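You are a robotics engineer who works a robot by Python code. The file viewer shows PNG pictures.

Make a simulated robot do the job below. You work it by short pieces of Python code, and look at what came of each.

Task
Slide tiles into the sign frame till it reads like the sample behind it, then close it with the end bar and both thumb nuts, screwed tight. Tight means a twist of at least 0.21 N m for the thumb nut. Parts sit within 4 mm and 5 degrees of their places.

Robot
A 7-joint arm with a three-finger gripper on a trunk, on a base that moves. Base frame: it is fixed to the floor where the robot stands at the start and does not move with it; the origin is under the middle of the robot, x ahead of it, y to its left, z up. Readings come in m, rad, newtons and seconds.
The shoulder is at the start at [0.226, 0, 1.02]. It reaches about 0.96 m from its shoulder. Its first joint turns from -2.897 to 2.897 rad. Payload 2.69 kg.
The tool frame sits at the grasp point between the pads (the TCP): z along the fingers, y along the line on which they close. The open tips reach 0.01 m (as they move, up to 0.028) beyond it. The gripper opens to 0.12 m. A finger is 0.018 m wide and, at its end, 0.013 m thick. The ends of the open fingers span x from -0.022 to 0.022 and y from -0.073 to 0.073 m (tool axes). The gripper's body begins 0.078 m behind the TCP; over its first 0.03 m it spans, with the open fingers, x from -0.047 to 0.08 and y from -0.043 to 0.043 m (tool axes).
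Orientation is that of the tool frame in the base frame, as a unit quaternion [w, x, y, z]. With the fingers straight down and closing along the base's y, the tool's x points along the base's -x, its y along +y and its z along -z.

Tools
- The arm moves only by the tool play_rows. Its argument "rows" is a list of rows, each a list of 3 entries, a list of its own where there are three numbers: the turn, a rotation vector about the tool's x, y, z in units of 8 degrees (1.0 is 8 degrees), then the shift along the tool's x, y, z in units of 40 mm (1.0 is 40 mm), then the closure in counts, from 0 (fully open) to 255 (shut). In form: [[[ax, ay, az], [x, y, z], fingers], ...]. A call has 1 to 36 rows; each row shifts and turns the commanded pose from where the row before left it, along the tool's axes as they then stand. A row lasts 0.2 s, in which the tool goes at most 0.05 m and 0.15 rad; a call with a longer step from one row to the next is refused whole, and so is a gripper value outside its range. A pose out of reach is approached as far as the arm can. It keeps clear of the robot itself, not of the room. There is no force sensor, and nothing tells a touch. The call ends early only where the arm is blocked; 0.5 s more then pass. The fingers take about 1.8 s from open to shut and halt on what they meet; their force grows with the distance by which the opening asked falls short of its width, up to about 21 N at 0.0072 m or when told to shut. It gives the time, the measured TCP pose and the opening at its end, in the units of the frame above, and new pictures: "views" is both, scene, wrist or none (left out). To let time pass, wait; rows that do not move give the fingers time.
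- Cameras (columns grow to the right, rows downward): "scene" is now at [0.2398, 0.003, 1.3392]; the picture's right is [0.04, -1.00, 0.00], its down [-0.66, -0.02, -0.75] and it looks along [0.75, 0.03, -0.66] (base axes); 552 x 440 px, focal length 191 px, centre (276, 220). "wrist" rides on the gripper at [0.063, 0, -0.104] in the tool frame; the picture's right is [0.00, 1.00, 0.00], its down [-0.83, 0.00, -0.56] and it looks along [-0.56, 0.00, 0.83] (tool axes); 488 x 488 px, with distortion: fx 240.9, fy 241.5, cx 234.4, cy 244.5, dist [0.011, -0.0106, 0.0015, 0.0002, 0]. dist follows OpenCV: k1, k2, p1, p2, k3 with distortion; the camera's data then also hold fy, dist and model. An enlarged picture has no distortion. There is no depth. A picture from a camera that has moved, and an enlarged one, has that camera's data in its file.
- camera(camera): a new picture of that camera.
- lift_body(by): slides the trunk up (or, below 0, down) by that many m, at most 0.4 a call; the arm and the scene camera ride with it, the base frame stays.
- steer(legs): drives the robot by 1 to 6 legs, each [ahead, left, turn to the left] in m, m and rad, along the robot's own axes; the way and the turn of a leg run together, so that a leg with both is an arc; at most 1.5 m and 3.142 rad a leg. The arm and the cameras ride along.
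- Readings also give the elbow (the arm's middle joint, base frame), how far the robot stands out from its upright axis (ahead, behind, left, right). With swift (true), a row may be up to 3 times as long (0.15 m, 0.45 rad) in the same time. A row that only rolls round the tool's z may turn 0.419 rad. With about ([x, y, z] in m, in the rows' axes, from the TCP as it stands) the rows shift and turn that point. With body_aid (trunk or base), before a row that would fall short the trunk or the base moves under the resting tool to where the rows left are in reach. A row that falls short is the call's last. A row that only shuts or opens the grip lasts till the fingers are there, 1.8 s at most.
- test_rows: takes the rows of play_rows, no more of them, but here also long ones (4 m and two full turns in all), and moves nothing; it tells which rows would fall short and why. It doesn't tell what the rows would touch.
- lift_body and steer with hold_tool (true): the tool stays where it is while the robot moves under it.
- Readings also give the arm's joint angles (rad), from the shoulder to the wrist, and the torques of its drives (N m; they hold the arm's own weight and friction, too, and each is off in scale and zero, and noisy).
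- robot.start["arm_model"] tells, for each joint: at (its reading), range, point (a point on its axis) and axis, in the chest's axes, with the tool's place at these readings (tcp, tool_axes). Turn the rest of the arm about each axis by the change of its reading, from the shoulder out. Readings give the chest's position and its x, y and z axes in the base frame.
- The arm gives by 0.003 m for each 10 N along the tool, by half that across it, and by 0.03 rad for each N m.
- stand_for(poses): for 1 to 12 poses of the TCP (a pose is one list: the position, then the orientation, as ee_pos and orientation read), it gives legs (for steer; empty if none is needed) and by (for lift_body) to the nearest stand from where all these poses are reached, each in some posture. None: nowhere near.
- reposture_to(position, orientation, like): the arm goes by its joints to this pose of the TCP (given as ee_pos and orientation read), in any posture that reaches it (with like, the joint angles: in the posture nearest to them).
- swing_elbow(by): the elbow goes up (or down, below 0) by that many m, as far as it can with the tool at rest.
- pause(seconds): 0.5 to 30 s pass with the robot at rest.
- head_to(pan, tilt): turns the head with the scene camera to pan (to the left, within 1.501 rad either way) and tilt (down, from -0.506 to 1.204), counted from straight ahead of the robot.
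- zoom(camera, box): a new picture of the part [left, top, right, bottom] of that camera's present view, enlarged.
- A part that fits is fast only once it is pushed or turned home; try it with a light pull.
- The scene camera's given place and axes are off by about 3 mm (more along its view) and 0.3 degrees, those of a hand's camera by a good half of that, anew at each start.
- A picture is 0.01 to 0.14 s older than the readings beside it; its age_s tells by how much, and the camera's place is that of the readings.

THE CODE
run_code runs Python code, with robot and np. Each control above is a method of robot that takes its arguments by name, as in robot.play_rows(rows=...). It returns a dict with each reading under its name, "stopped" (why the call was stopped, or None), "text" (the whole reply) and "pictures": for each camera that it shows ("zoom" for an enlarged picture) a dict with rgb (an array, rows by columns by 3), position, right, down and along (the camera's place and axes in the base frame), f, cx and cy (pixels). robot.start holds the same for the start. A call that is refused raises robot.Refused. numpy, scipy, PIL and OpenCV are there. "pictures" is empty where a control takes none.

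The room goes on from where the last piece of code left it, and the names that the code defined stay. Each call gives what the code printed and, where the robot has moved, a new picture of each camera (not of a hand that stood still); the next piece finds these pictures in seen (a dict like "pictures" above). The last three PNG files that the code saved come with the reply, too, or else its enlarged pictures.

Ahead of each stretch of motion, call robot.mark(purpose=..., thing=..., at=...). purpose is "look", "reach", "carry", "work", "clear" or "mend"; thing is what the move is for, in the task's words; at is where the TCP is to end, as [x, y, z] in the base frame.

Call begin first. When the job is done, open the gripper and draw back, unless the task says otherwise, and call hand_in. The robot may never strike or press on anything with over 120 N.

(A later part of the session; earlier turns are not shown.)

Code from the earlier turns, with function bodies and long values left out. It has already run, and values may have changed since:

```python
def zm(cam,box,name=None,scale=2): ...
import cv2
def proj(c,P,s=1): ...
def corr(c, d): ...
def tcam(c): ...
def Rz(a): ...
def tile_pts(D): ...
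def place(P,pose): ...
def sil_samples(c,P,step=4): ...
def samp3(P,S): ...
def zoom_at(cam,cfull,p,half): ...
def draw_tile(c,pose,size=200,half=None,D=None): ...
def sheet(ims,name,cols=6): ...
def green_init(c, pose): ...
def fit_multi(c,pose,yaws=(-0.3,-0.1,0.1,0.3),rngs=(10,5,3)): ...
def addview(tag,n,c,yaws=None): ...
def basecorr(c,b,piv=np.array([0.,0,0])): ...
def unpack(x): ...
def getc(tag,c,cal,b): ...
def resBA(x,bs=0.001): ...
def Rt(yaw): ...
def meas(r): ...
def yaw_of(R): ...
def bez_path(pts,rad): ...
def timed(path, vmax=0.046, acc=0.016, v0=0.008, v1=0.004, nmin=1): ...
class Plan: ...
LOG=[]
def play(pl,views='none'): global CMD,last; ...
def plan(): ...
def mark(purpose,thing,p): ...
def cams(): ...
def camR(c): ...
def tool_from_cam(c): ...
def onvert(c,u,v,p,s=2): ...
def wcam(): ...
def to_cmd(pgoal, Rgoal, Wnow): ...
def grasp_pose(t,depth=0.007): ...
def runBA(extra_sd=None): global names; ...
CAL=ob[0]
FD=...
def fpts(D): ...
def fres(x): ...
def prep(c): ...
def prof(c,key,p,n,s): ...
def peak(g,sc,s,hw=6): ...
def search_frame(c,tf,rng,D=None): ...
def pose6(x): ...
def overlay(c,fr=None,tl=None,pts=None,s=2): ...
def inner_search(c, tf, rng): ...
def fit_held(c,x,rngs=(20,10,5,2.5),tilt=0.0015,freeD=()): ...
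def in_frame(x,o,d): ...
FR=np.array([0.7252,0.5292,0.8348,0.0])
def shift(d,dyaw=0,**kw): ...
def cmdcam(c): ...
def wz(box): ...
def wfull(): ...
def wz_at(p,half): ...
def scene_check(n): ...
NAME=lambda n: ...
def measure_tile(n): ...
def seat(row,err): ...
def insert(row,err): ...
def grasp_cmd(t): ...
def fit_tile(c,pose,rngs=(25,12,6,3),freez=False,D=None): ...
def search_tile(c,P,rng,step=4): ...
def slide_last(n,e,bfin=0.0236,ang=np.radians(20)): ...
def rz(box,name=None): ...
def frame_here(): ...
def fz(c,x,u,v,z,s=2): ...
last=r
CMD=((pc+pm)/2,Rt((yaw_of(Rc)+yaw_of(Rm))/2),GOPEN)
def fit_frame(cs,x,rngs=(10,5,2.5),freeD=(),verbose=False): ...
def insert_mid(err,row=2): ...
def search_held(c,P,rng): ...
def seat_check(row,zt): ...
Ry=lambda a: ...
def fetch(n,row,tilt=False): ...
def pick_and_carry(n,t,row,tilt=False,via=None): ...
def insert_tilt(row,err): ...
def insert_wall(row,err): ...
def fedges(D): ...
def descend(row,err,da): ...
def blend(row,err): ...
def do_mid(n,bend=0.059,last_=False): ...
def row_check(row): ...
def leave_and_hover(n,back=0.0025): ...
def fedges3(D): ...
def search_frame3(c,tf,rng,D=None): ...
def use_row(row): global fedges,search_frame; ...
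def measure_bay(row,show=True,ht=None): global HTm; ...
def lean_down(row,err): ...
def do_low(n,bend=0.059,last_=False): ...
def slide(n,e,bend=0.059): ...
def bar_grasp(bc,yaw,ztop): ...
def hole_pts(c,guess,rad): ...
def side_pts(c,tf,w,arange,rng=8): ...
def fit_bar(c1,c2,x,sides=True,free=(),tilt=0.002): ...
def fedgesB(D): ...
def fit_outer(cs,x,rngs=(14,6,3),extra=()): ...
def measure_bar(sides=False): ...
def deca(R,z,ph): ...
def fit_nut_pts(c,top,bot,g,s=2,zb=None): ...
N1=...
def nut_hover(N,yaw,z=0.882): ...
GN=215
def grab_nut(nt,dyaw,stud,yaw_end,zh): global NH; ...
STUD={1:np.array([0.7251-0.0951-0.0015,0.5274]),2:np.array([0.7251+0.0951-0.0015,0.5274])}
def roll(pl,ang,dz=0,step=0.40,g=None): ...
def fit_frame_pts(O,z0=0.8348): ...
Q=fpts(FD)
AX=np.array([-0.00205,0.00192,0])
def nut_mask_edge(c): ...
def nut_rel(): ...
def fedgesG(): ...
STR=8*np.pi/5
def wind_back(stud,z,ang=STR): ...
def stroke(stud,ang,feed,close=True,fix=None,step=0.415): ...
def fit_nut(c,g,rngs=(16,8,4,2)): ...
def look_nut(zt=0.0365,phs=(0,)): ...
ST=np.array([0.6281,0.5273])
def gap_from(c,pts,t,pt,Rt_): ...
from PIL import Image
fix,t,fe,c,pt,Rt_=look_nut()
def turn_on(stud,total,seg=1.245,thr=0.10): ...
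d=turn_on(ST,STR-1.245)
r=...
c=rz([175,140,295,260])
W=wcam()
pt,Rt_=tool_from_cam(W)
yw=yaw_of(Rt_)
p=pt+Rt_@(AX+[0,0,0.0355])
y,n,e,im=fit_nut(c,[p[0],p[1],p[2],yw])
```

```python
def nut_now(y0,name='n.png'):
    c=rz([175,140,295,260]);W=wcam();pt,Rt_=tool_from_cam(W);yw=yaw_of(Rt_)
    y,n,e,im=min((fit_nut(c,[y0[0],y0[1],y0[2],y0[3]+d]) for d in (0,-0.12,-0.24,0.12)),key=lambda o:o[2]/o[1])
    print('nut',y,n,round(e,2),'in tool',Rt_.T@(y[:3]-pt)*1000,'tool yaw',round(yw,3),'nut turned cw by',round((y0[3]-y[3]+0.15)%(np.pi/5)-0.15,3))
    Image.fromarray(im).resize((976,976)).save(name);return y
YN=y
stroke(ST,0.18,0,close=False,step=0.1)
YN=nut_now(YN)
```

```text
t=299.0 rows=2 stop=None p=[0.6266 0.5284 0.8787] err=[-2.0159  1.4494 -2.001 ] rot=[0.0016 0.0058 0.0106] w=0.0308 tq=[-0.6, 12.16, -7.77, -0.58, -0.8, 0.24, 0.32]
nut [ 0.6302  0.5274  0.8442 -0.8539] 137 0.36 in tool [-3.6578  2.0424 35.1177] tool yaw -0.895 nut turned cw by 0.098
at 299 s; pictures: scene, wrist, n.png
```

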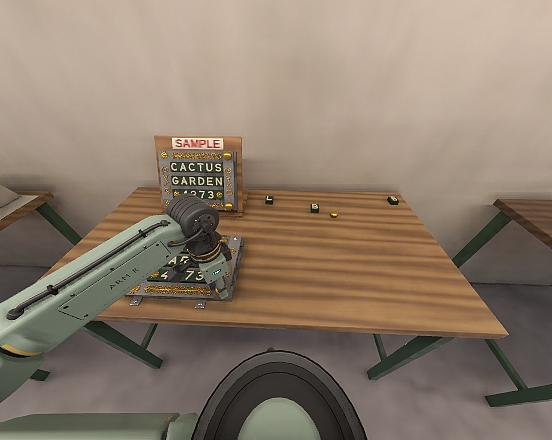

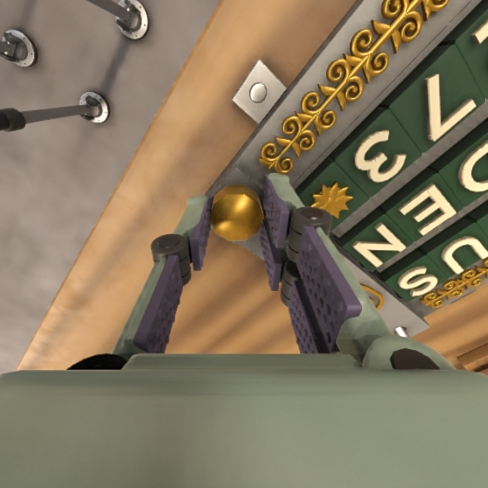

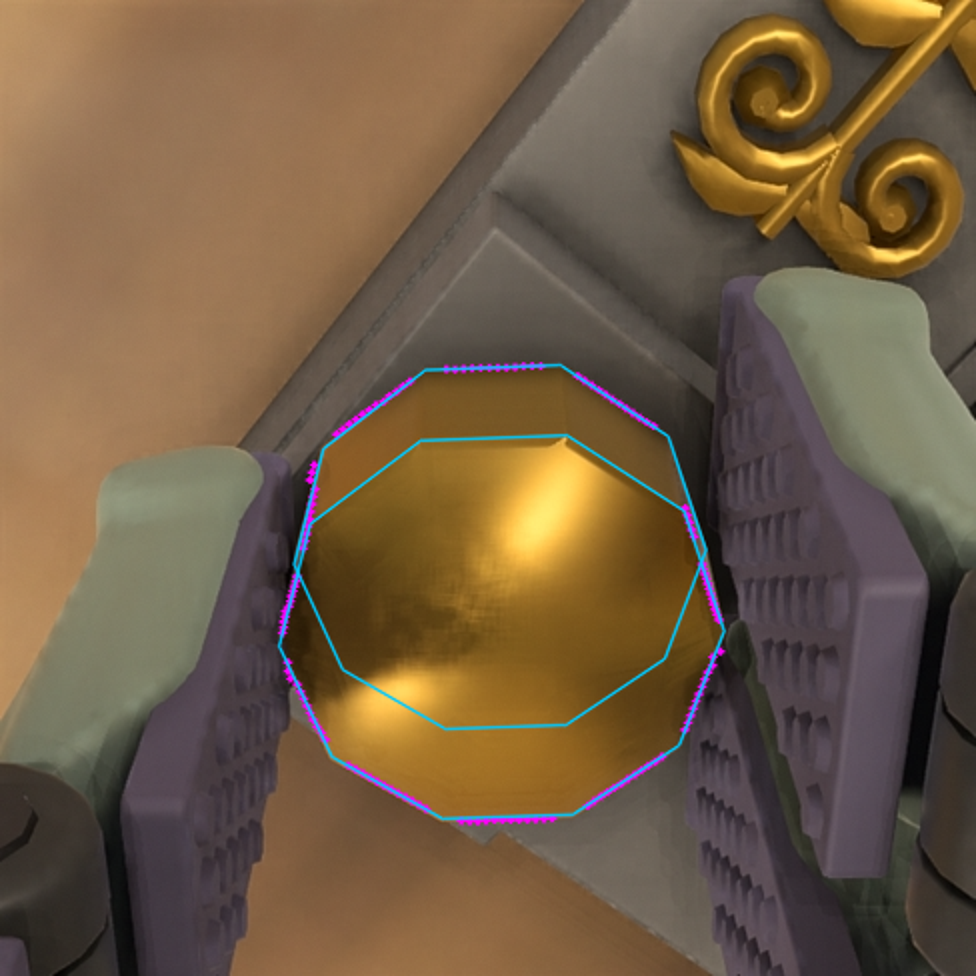

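```python
stroke(ST,0.09,0,close=False,step=0.1)
YN=nut_now(YN)
```

```text
t=299.6 rows=1 stop=None p=[0.6266 0.5285 0.8786] err=[-2.0524  1.5425 -2.101 ] rot=[0.0069 0.002  0.0094] w=0.0315 tq=[-1.0, 12.16, -7.85, -1.47, -0.16, -0.05, 0.25]
nut [ 0.6298  0.5274  0.8454 -0.858 ] 130 0.65 in tool [-3.5487  1.9317 34.4822] tool yaw -0.987 nut turned cw by 0.004
at 300 s; pictures: scene, wrist, n.png
```

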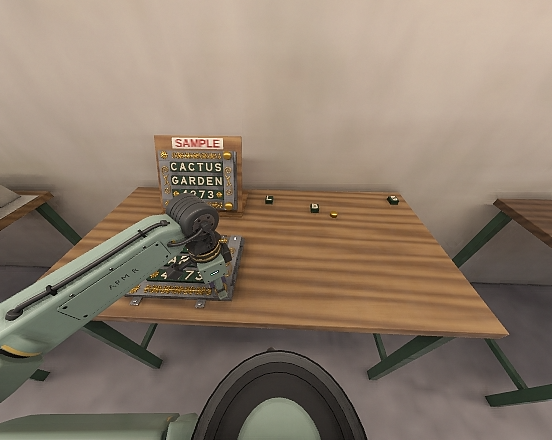

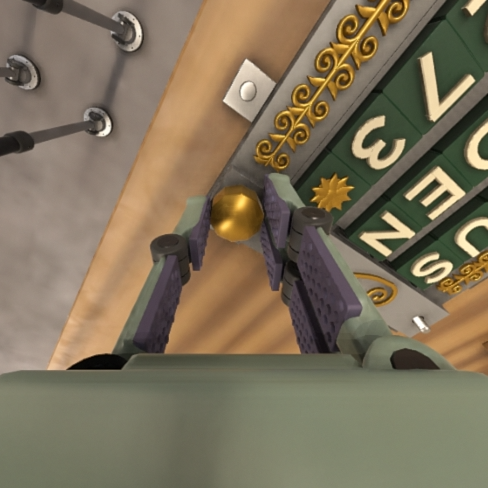

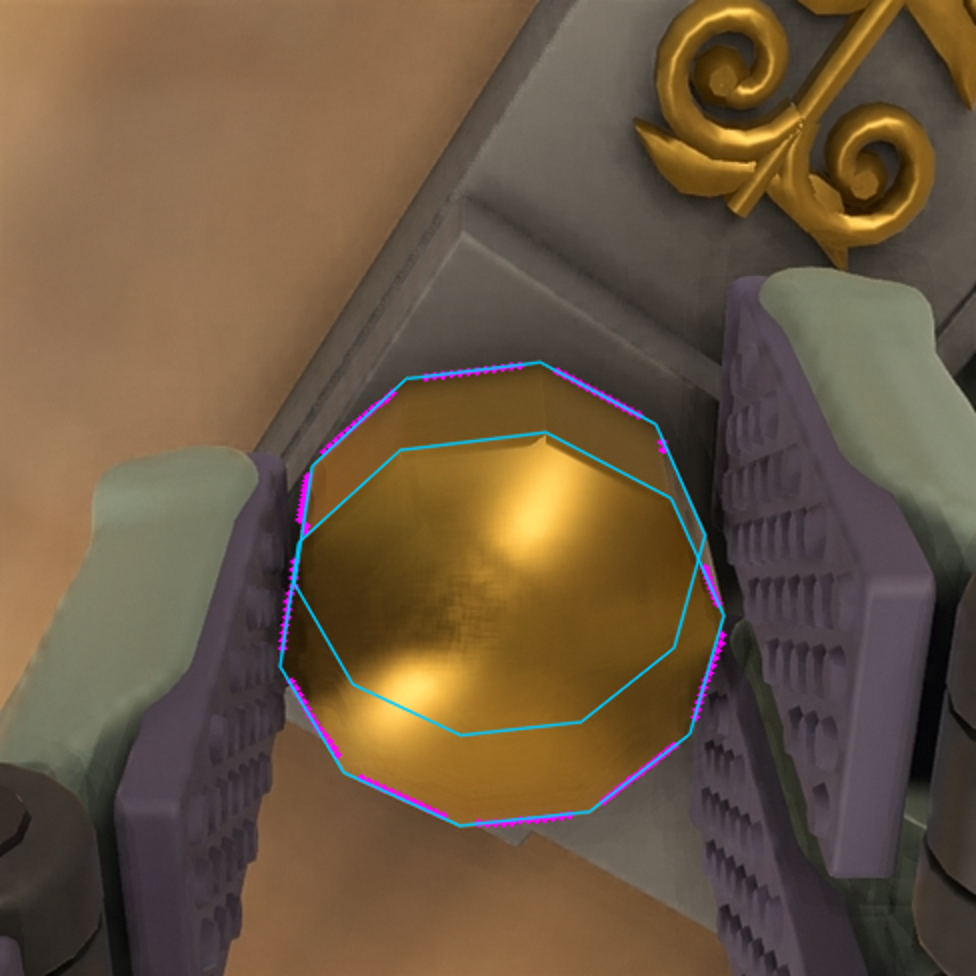

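```python
print(N1,STUD)
cs=tcam(zm('scene',[300,185,360,233],'z.png'))
try:
    cs2=corr(cs,CAL['s'])
except Exception as e:
    print(e,CAL.keys());cs2=cs
print(proj(cs2,np.array([[N1[0],N1[1],0.8168],[N1[0],N1[1],0.8168+0.0135]]),2))
for yaw in (0.379,1.007,1.636):
    ph,Rh=nut_hover(N1,yaw)
    pl=plan().go([[*CMD[0][:2],0.915],[ph[0]-0.03,ph[1]+0.03,0.915],ph],Rh,g=150,rad=[0.025,0.03],span=(0.1,0.9))
    print(yaw,len(pl.rows),robot.test_rows(rows=pl.rows)['text'])
for r_,c_ in LOG[-24:-14]:
    print(r_['time'],r_['joint angles'],r_['gripper_width'],meas(r_)[0],c_[0],round(yaw_of(c_[1]),3))
```

```text
[0.9935 0.1541 0.0652 0.0158 0.8168 0.0129] {1: array([0.6285, 0.5274]), 2: array([0.8187, 0.5274])}
[[615.3607 560.9051]
 [627.2733 515.4837]]
0.379 15 every row is in reach
1.007 19 every row is in reach
1.636 24 every row is in reach
(s, pts, R=None, g=None, rad=0.04, span=(0, 1), gat=0.0, **kw)
245.0 [-1.522, 1.702, 1.349, 2.161, -1.806, -1.684, -0.661] 0.0388 [0.7117 0.5271 0.887 ] [0.7136 0.5259 0.887 ] 0.004
245.8 [-1.524, 1.689, 1.368, 2.168, -1.784, -1.676, -0.661] 0.0388 [0.7118 0.5287 0.8764] [0.7136 0.5266 0.8774] 0.004
246.5 [-1.524, 1.688, 1.368, 2.169, -1.78, -1.674, -0.663] 0.0448 [0.7118 0.5284 0.8761] [0.7136 0.5266 0.8774] 0.004
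250.3 [0.068, 1.876, 1.628, 1.588, -1.885, -1.511, -2.635] 0.0496 [ 0.7113 -0.053   0.8792] [ 0.7125 -0.0549  0.882 ] 1.003
252.2 [0.07, 1.84, 1.653, 1.6, -1.848, -1.484, -2.641] 0.0309 [ 0.7131 -0.0526  0.8544] [ 0.7147 -0.0549  0.8562] 1.003
256.1 [-1.77, 1.758, 1.274, 2.381, -1.915, -1.641, -2.688] 0.0309 [0.6277 0.5276 0.8953] [0.6285 0.5274 0.8966] 2.05
256.9 [-1.77, 1.752, 1.285, 2.381, -1.904, -1.637, -2.688] 0.0309 [0.6279 0.528  0.8914] [0.6294 0.5271 0.8924] 2.05
257.7 [-1.77, 1.749, 1.288, 2.384, -1.899, -1.634, -2.688] 0.0309 [0.628  0.5283 0.8911] [0.6292 0.5271 0.8894] 2.05
261.2 [-1.733, 1.621, 1.257, 2.395, -1.833, -1.749, 2.71] 0.0309 [0.6281 0.5274 0.8868] [0.6283 0.527  0.8877] 2.893
264.9 [-1.805, 1.859, 1.34, 2.391, -1.936, -1.517, -2.238] 0.0404 [0.6264 0.5282 0.8868] [0.6281 0.5271 0.8862] 1.637
at 300 s; pictures: scene, wrist, z.png
```

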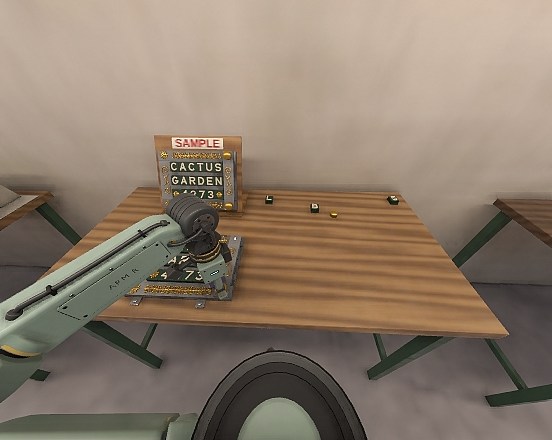

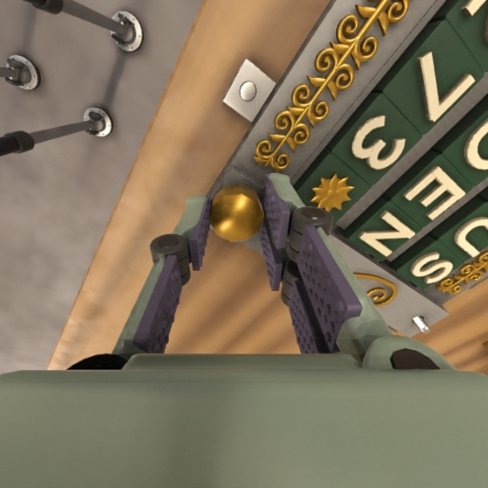

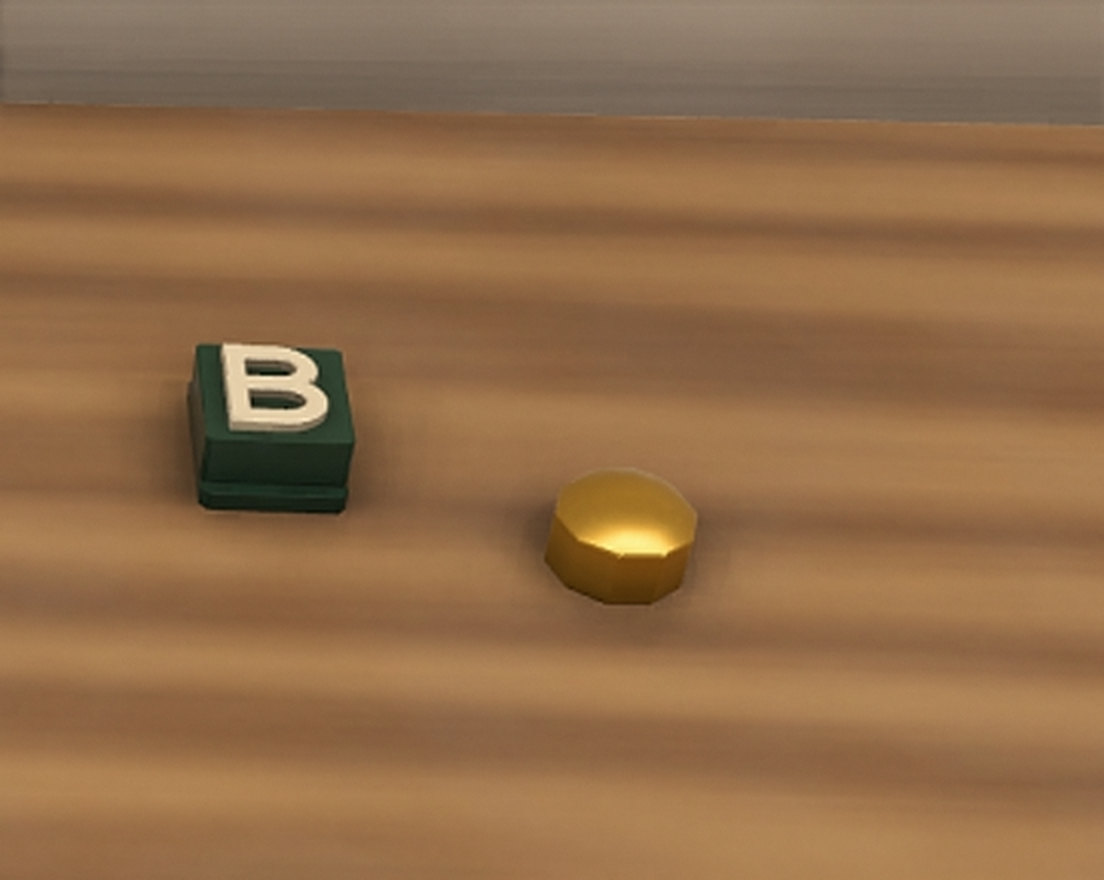

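```python
ph,Rh=nut_hover(N1,1.007,z=0.883)
mark('clear','thumb nut',[*CMD[0][:2],0.915])
pl=plan().grip(150);play(pl)
mark('reach','thumb nut',ph-[0,0,0.029])
pl=plan().go([[*CMD[0][:2],0.918],[ph[0]-0.025,ph[1]+0.025,0.915],ph],Rh,g=150,rad=[0.022,0.03],span=(0.1,0.92))
tr=robot.test_rows(rows=pl.rows)['text'];assert 'every row' in tr,tr
play(pl);print(last['joint angles'])
W=wcam();pt,Rt_=tool_from_cam(W)
c=rz([175,110,295,230],'z.png')
print(proj(c,np.array([[N1[0],N1[1],0.8168]]),2))
```

```text
t=300.3 rows=1 stop=None p=[0.6266 0.5285 0.8786] err=[-2.0524  1.5425 -2.101 ] rot=[ 0.0063  0.0001 -0.0006] w=0.0497 tq=[-1.01, 12.08, -7.71, -2.4, -0.02, -0.01, -0.05]
t=304.6 rows=19 stop=None p=[0.9904 0.1537 0.8797] err=[-0.8053  1.4838 -3.3   ] rot=[ 0.0062  0.0051 -0.0071] w=0.0497 tq=[-1.27, 23.96, -7.79, -2.49, -0.01, 0.12, -0.08]
[-0.147, 1.824, 1.745, 0.958, -1.876, -1.583, -1.785]
[[427.07   650.6561]]
at 305 s; pictures: scene, wrist, z.png
```

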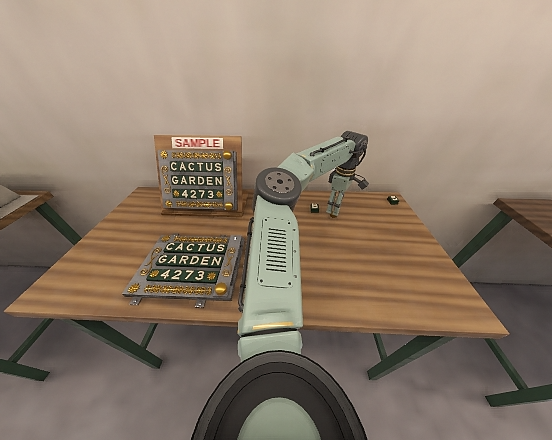

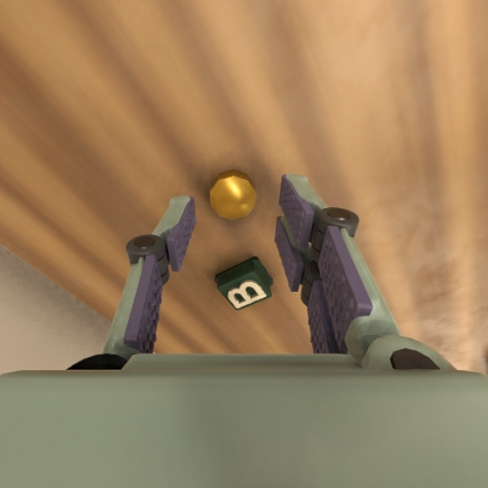

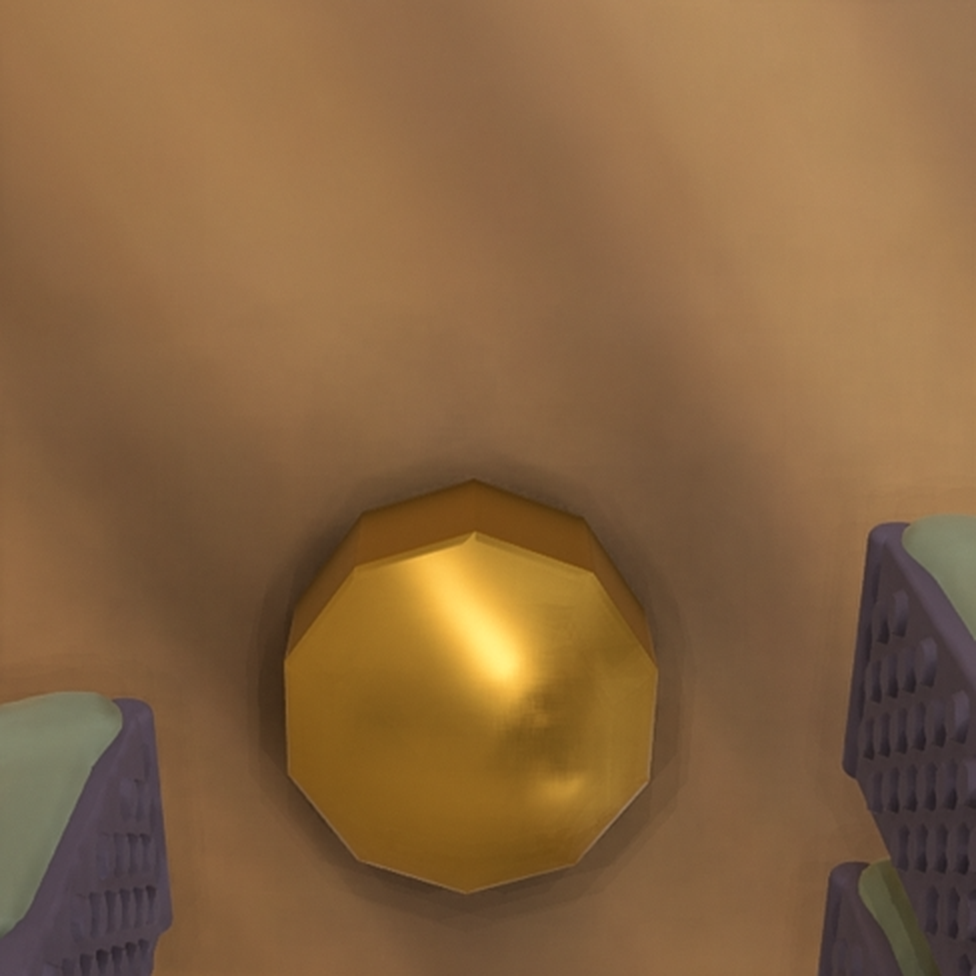

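```python
c=rz([172,135,292,255]);yw=yaw_of(Rt_)
p=pt+Rt_@np.array([-0.003,-0.0005,0.062])
y,n,e,im=fit_nut(c,[*p,yw+np.pi/10]);nt=Rt_.T@(y[:3]-pt);fe=y[3]-yw-np.pi/10
print(y,n,e,nt*1000,fe,pt)
Image.fromarray(im).resize((976,976)).save('n.png')
_=zm('scene',[180,228,260,312],'z.png')
# dry run of the grasp + carry
pl=plan();pg=pl.p+pl.R@(nt-AX-[0,0,0.0357]);print(pg)
ph=np.array([0.8184,0.5273,0.8966])
pl.go([pg],Rz(fe)@pl.R,acc=0.008,nmin=3).grip(GN).go([[*pg[:2],0.918],[*ph[:2],0.918],ph],Rt(2.05),rad=[0.04,0.025],span=(0.1,0.85))
print(len(pl.rows),robot.test_rows(rows=pl.rows)['text'])
```

```text
[0.9909 0.1569 0.8163 1.2894] 114 0.3153518892820129 [-2.948  -0.4586 62.697 ] -0.02609907201444961 [0.9894 0.1542 0.879 ]
[0.9937 0.1517 0.856 ]
17 every row is in reach
at 305 s; pictures: scene, wrist, n.png, z.png
```

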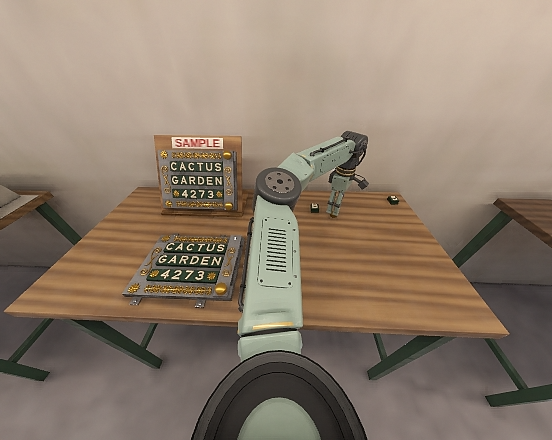

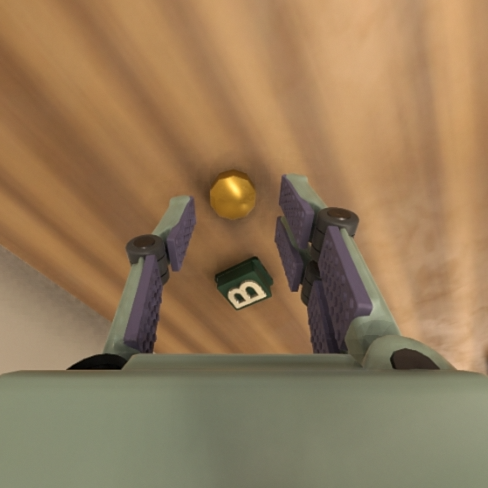

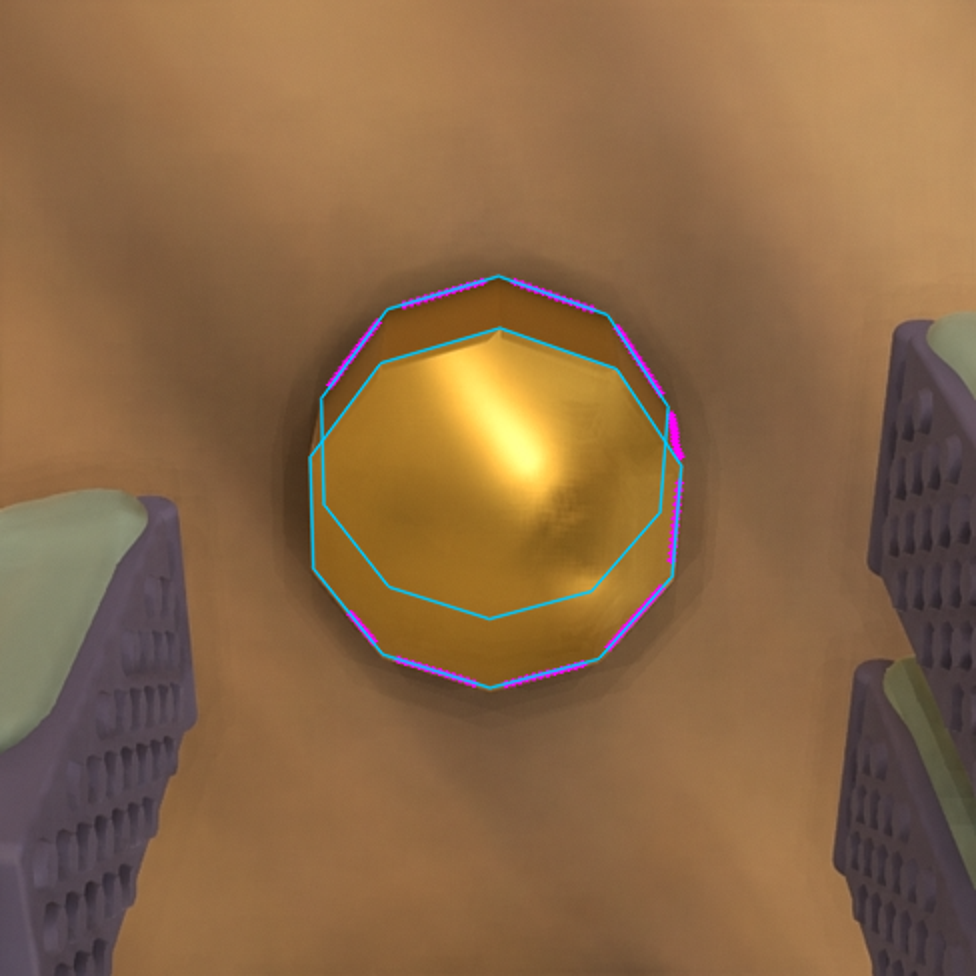

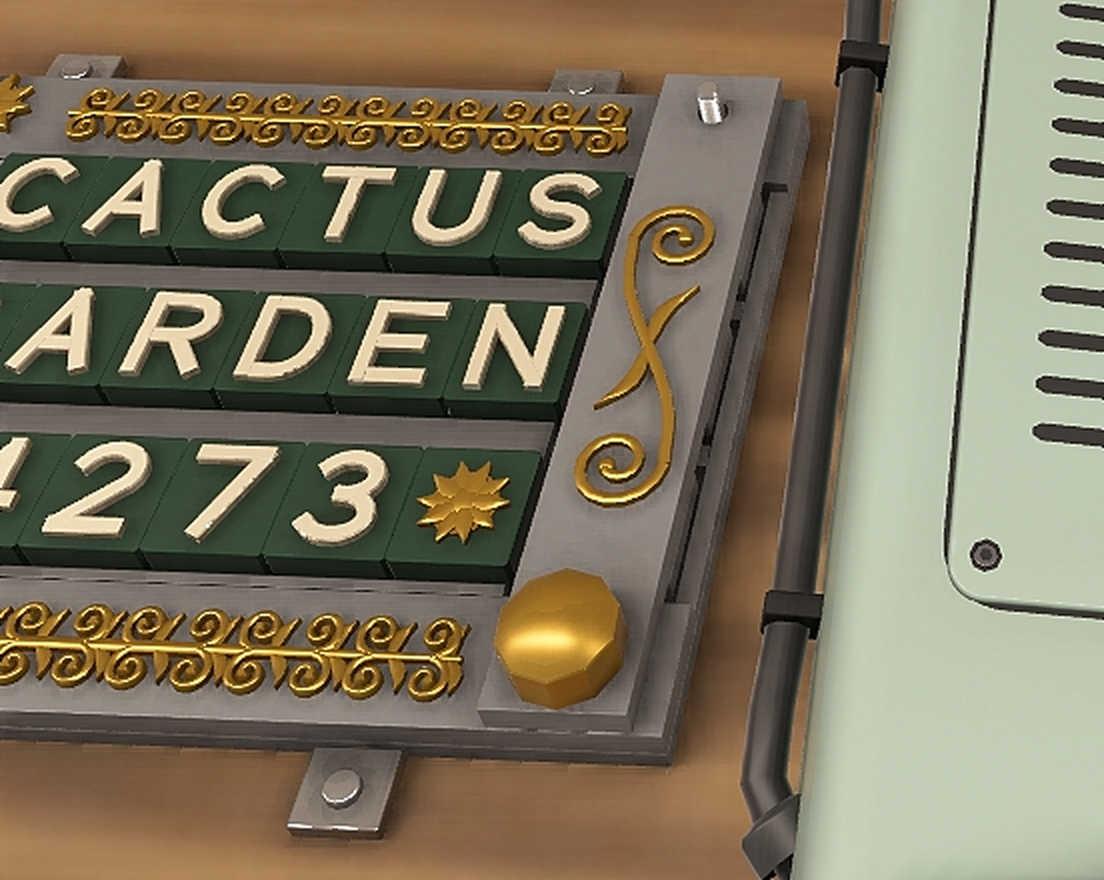

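```python
pl=plan();pg=pl.p+pl.R@(nt-AX-[0,0,0.0357]);mark('reach','thumb nut',pg)
pl.go([pg],Rz(fe*0.8)@pl.R,acc=0.008,nmin=3).grip(GN);r=play(pl)
fix,t,fe2,c,pt,Rt_=look_nut()
print(last['joint angles'])
ph=np.array([0.8184,0.5273,0.8966])
pl=plan().go([[*pg[:2],0.918],[*ph[:2],0.918],ph],Rt(2.05),rad=[0.04,0.025],span=(0.1,0.85))
print(len(pl.rows),robot.test_rows(rows=pl.rows)['text'])
```

```text
t=306.4 rows=4 stop=None p=[0.9924 0.1514 0.8526] err=[-1.343  -0.2462 -3.403 ] rot=[0.005  0.0066 0.0011] w=0.0307 tq=[-1.18, 23.84, -7.65, -2.62, -0.08, -0.02, -0.07]
nut in tool [-2.4706  2.4877 35.698 ] flat err -0.017 113 0.41 gap by readings -27.05 by cmd -24.29
[-0.143, 1.782, 1.752, 0.96, -1.847, -1.553, -1.775]
13 every row is in reach
at 306 s; pictures: scene, wrist, n.png
```

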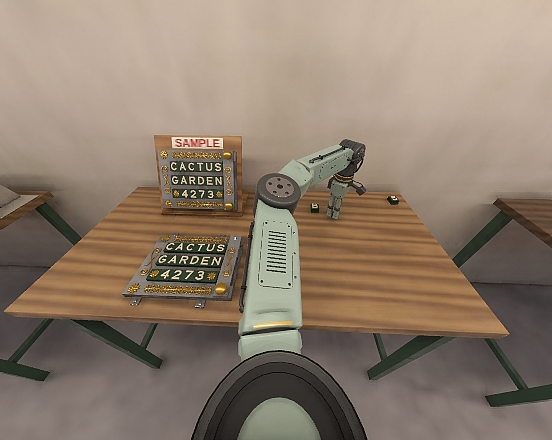

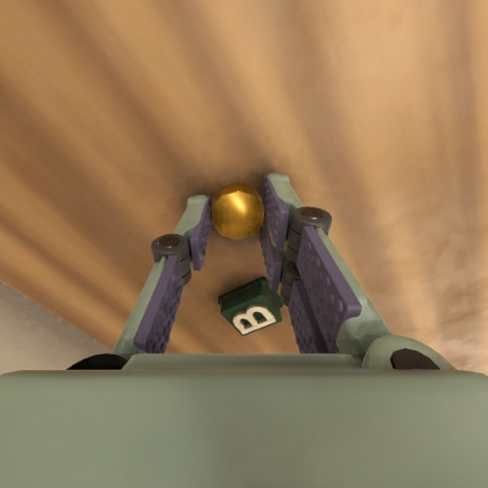

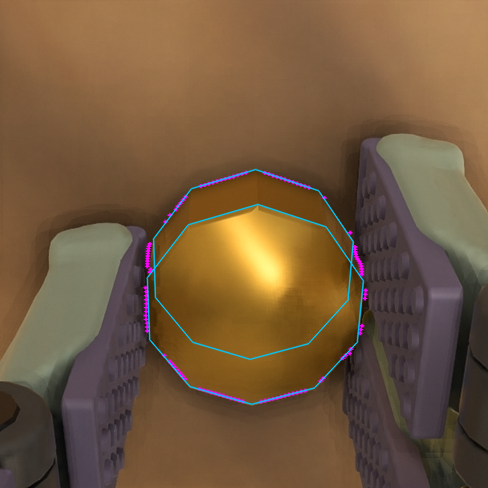

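```python
cs=corr(tcam(zm('scene',[150,170,260,258],'z.png')),CAL['s'])
def bp(c,px,z,s=2):
    d=c['along']+c['right']*((px[0]+0.5)/s-0.5-c['cx'])/c['f']+c['down']*((px[1]+0.5)/s-0.5-c['cy'])/c['f']
    return c['position']+d*(z-c['position'][2])/d[2]
P=np.array([[0.8184,0.5273,0.857],[0.93,0.5273,0.8168],[0.95,0.5273,0.8168],[1.0,0.5273,0.8168],[1.05,0.5273,0.8168]])
print(proj(cs,P,2))
```

```text
[[854.8682 667.7899]
 [925.2937 532.6057]
 [933.7954 499.3   ]
 [953.6944 421.3453]
 [971.8597 350.1827]]
at 306 s; pictures: z.png
```

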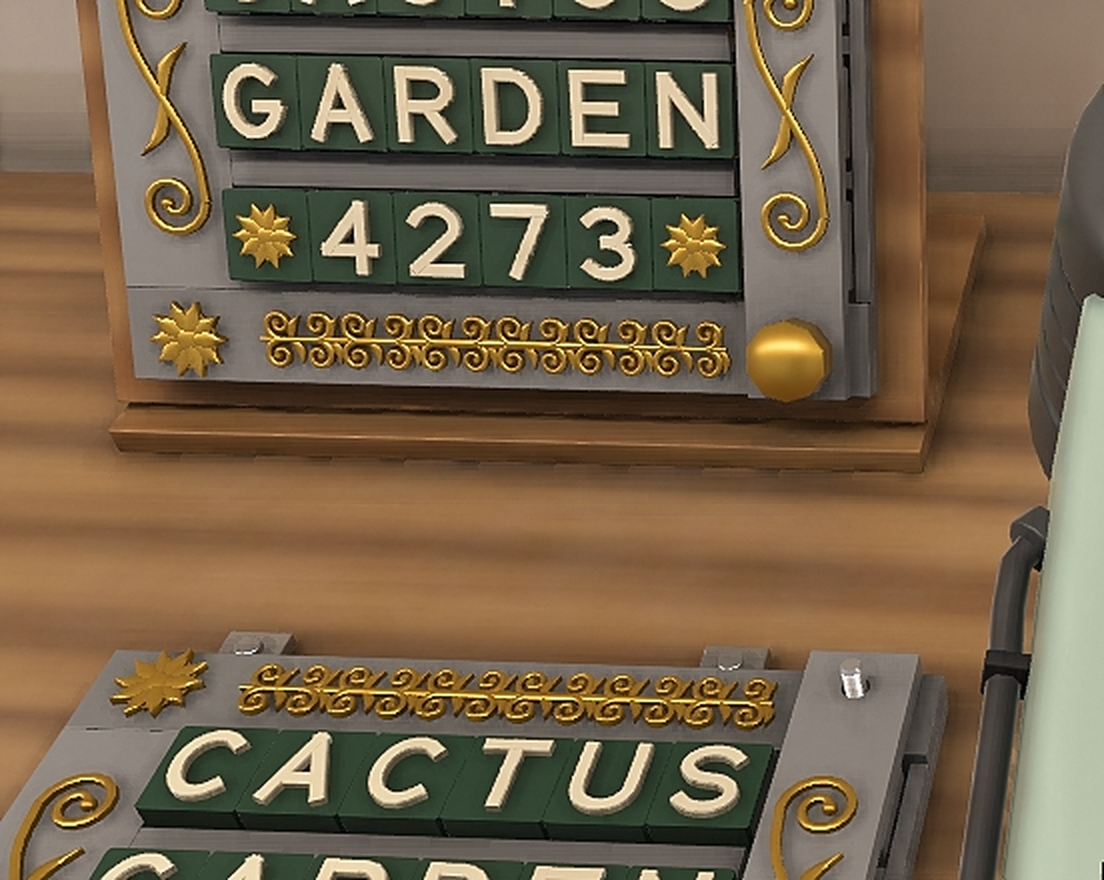

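```python
ph=np.array([0.8184,0.5273,0.898]);mark('carry','thumb nut',ph-[0,0,0.01])
pl=plan().go([[*pg[:2],0.920],[*ph[:2],0.920],ph],Rt(2.15),rad=[0.04,0.02],span=(0.1,0.85))
tr=robot.test_rows(rows=pl.rows)['text'];assert 'every row' in tr,tr
play(pl);print(last['joint angles'])
fix,t,fe2,c,pt,Rt_=look_nut()
CW=rz([150,105,330,285],'z.png')
print(pt,{k:np.round(v,4) for k,v in Q.items()},FD,FR)
```

```text
t=309.5 rows=13 stop=None p=[0.8172 0.5274 0.898 ] err=[-1.2092  0.1377  0.    ] rot=[ 0.0056  0.0045 -0.0003] w=0.0307 tq=[-1.51, 16.02, -9.47, -2.8, 0.02, 0.13, -0.11]
[-1.279, 1.908, 1.536, 1.819, -1.902, -1.529, -2.681]
nut in tool [-2.5259  2.5678 35.8215] flat err -0.015 110 0.39 gap by readings 17.28 by cmd 17.58
[0.8161 0.5282 0.8974] {'A': array([-0.1116, -0.0268,  0.    ]), 'A2': array([ 0.1116, -0.0268,  0.    ]), 'B': array([-0.0747, -0.0268,  0.    ]), 'C': array([ 0.0747, -0.0268,  0.    ]), 'L0': array([-0.0712,  0.0253,  0.    ]), 'L3': array([0.0712, 0.0253, 0.    ]), 'L1n': array([-0.033 ,  0.0253,  0.    ]), 'L1f': array([-0.0191,  0.0253,  0.    ]), 'L2n': array([0.0191, 0.0253, 0.    ]), 'L2f': array([0.033 , 0.0253, 0.    ]), 'r1n': array([-0.0295, -0.0208, -0.0038]), 'r1f': array([-0.0226, -0.0208, -0.0038]), 'r2n': array([ 0.0226, -0.0208, -0.0038]), 'r2f': array([ 0.0295, -0.0208, -0.0038]), 'S1': array([-0.0951,  0.    ,  0.0225]), 'S2': array([0.0951, 0.    , 0.0225]), 'E1n': array([-0.033 ,  0.2273,  0.    ]), 'E1f': array([-0.0191,  0.2273,  0.    ]), 'E2n': array([0.0191, 0.2273, 0.    ]), 'E2f': array([0.033 , 0.2273, 0.    ]), 'E0': array([-0.0712,  0.2273,  0.    ]), 'E3': array([0.0712, 0.2273, 0.    ])} {'P': np.float64(0.05207350931348704), 'rw': np.float64(0.0034264666986005216), 'lw': np.float64(0.006944017441685644), 'H': np.float64(0.11161690730440008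), 'bl': 0.02528, 'br': np.float64(-0.020822668577063354), 'be': np.float64(-0.026817047649788504), 'zr': np.float64(-0.003780720233465792), 'sa': np.float64(0.09507970010995266), 'sh': np.float64(0.022456556926846415), 'bL': np.float64(0.2272992253198674), 'zm': -0.004} [0.7252 0.5292 0.8348 0.    ]
at 309 s; pictures: scene, wrist, n.png, z.png
```

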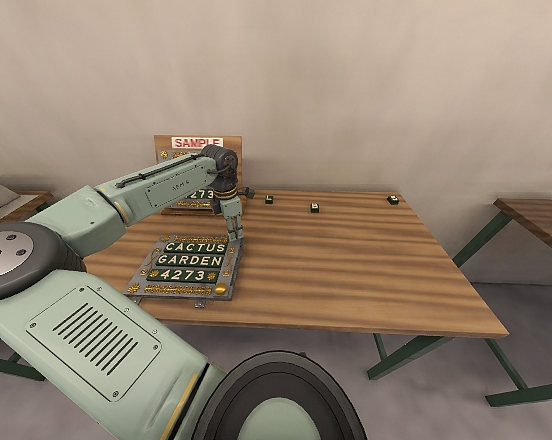

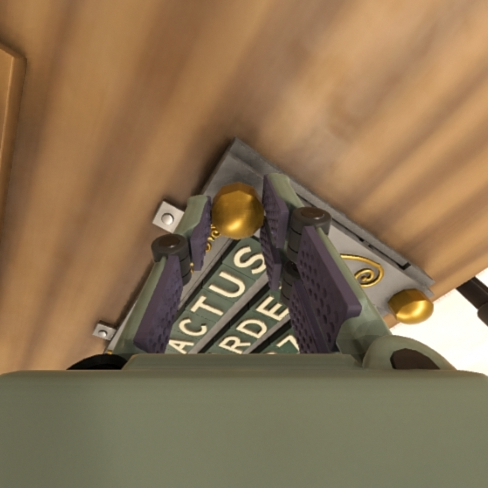

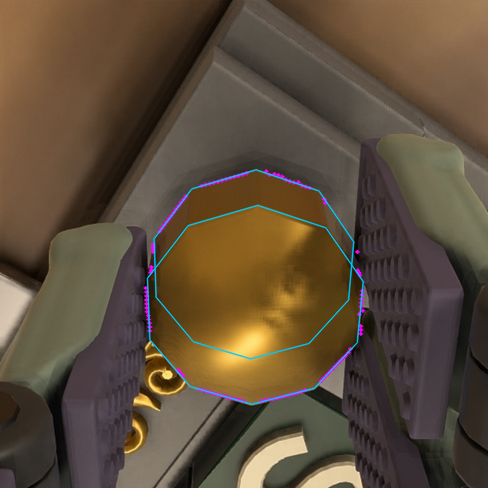

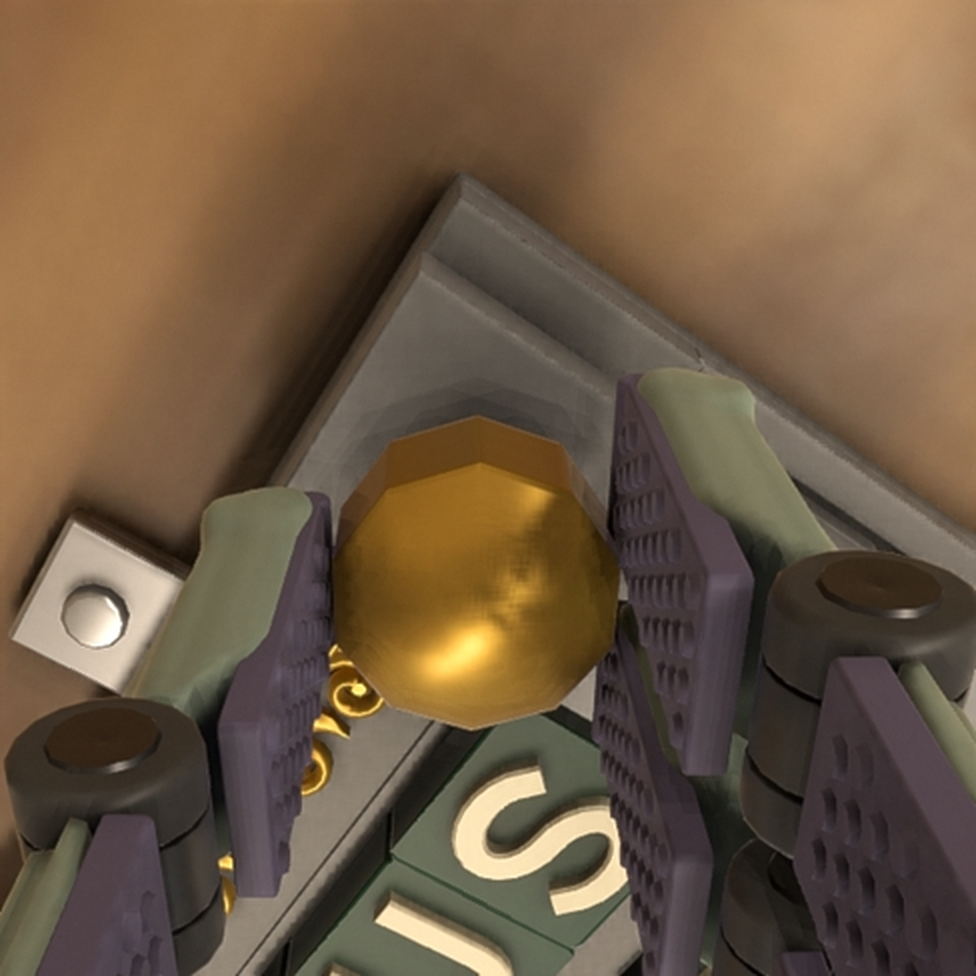

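```python
def enh(c,name,pts=None):
    im=c['rgb'].astype(float);g=im.mean(2);lo,hi=np.percentile(g,2),np.percentile(g,90)
    im=np.clip((im-lo)/(hi-lo)*255,0,255).astype(np.uint8)
    im=np.array(Image.fromarray(im).resize((im.shape[1]*2,im.shape[0]*2),Image.LANCZOS))
    if pts is not None:
        for q in proj(c,pts,2): cv2.circle(im,(int(q[0]),int(q[1])),2,(255,0,0),-1)
    Image.fromarray(im).save(name)
c1=rz([205,125,286,206]);enh(c1,'a.png')
c2=rz([365,235,446,316]);enh(c2,'b.png')
x0=np.r_[FR,0,0]
for k,cc in (('A2',c1),('C',c1),('B',c2),('A',c2)): print(k,proj(cc,pose6(x0)(np.array([Q[k]])),2))
cs=corr(tcam(zm('scene',[214,220,258,255],'z.png')),CAL['s'])
```

```text
A2 [[278.0919 140.3379]]
C [[824.5889 523.7042]]
B [[503.0117 328.2175]]
A [[795.4294 533.3478]]
at 309 s; pictures: a.png, b.png, z.png
```

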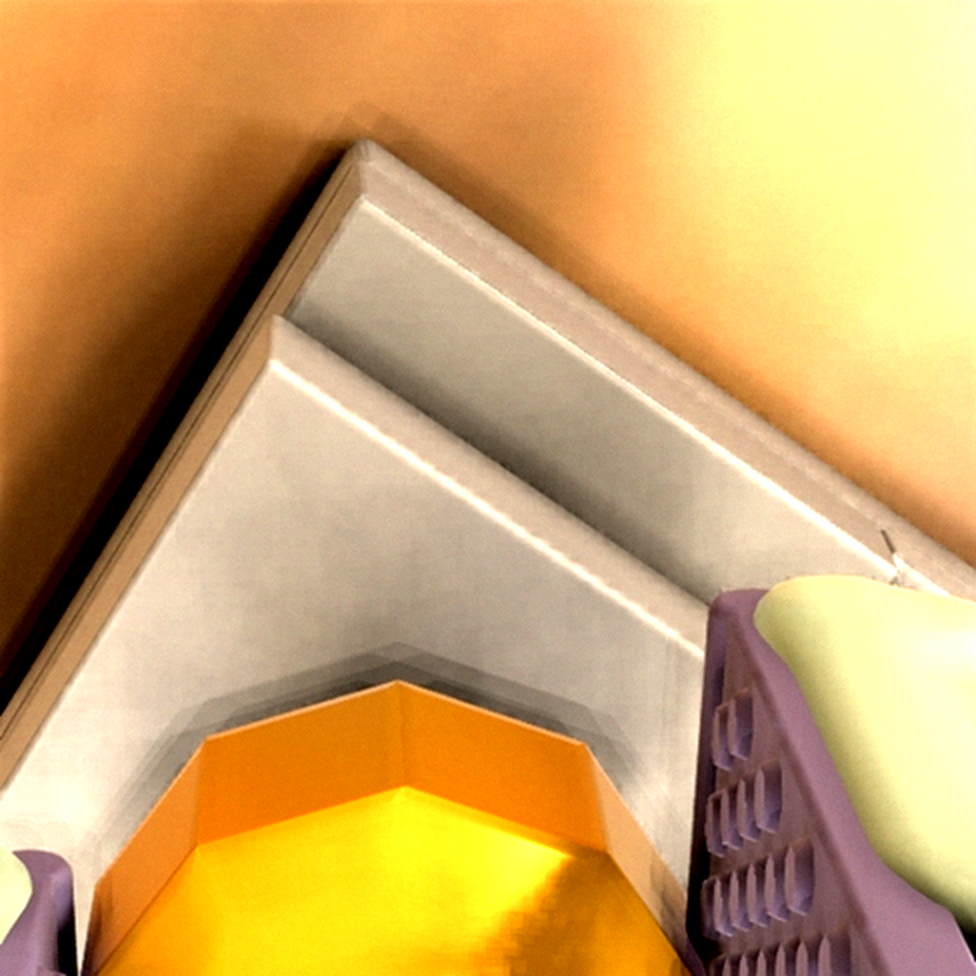

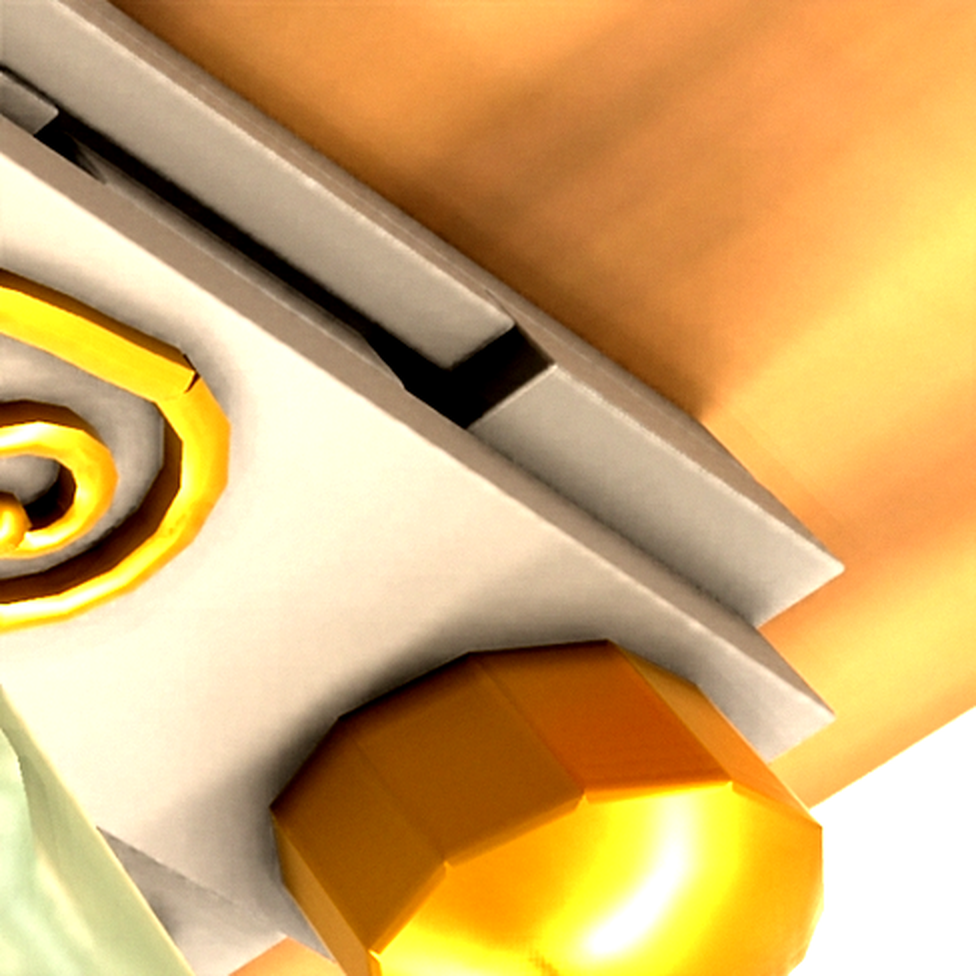

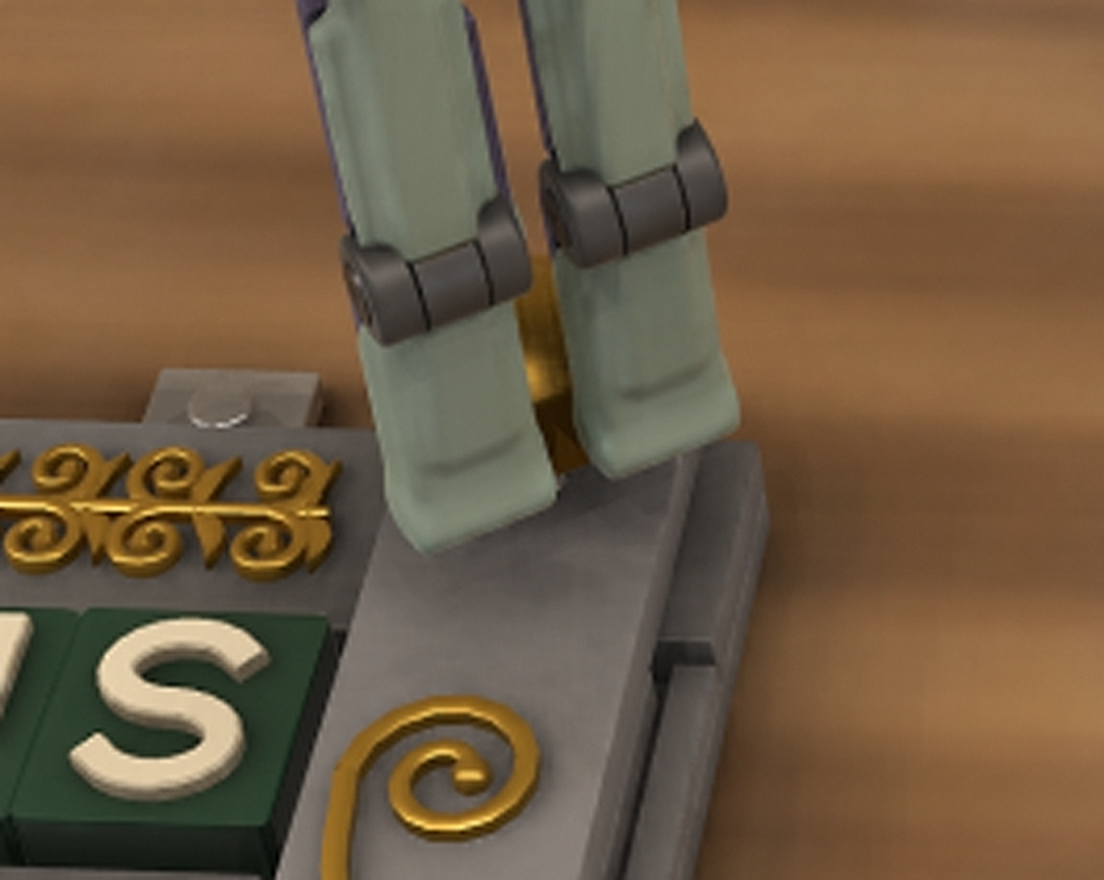

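```python
O=[(c1,Q['A2'],(363,198),2),(c1,(FD['H'],FD['be'],-0.0173),(366,137),4),(c1,Q['C'],(902,579),4),(c2,Q['B'],(557,364),3),(c2,Q['A'],(847,568),3),(c2,(-FD['H'],FD['be'],-0.0173),(697,415),6)]
x=fit_frame_pts(O,0.8345)
nb=pt+Rt_@t;ax=pt+Rt_@(AX+[0,0,t[2]])
print('nut vs stud tip',(in_frame(x,nb,nb)[0]-Q['S2'])*1000,'axis vs tip',(in_frame(x,ax,ax)[0]-Q['S2'])*1000)
x=fit_frame_pts(O[:3],0.8345)
print('nut vs stud tip',(in_frame(x,nb,nb)[0]-Q['S2'])*1000,'axis vs tip',(in_frame(x,ax,ax)[0]-Q['S2'])*1000)
x=fit_frame_pts(O,0.8345)
# the near nut in the same picture
for px in ((273,808),(339,718),(470,653),(608,640)):
    q=bp(c2,px,x[2]+0.010);print(in_frame(x,q,q)[0]*1000, np.linalg.norm(in_frame(x,q,q)[0][:2]-Q['S1'][:2])*1000)
```

```text
frame [ 0.7199  0.529   0.8356  0.0003 -0.0002  0.0002] [ 0.5  0.5 -1.  -0.4 -0.1 -0.7  0.1  0.1 -0.4 -0.4  0.7  1. ]
nut vs stud tip [-2.6531  0.1996  3.5324] axis vs tip [-1.8505  0.1554  3.5268]
frame [ 0.72    0.5293  0.8358 -0.0034 -0.0001  0.0006] [ 0.6  0.3 -0.9 -0.5 -0.3 -0.2]
nut vs stud tip [-2.775   0.1673  3.4092] axis vs tip [-1.9723  0.1261  3.404 ]
frame [ 0.7199  0.529   0.8356  0.0003 -0.0002  0.0002] [ 0.5  0.5 -1.  -0.4 -0.1 -0.7  0.1  0.1 -0.4 -0.4  0.7  1. ]
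[-83.5356  10.6433   9.9858] 15.701786366788568
[-79.3327   1.5954   9.9849] 15.827584400087735
[-81.6434  -8.0662   9.9825] 15.671581052305369
[-89.0765 -14.5071   9.9798] 15.700107759486222
at 309 s; pictures: none, as the robot has not moved
```

```python
pl=shift([0.0024,-0.0002,-0.0035],acc=0.004,nmin=2);play(pl)
fix,t,fe2,c,pt,Rt_=look_nut()
c1=rz([205,125,286,206]);enh(c1,'a.png')
c2=rz([365,235,446,316]);enh(c2,'b.png')
print(pt)
```

```text
t=310.2 rows=2 stop=None p=[0.8183 0.5281 0.8931] err=[-2.4718  0.9983 -1.4   ] rot=[ 0.0056  0.0045 -0.0003] w=0.0307 tq=[-0.79, 16.06, -9.46, -3.16, 0.05, 0.16, -0.11]
nut in tool [-2.6602  2.5257 36.0392] flat err -0.02 112 0.43 gap by readings 12.28 by cmd 13.86
[0.8187 0.5267 0.8927]
at 310 s; pictures: scene, wrist, n.png, a.png, b.png
```

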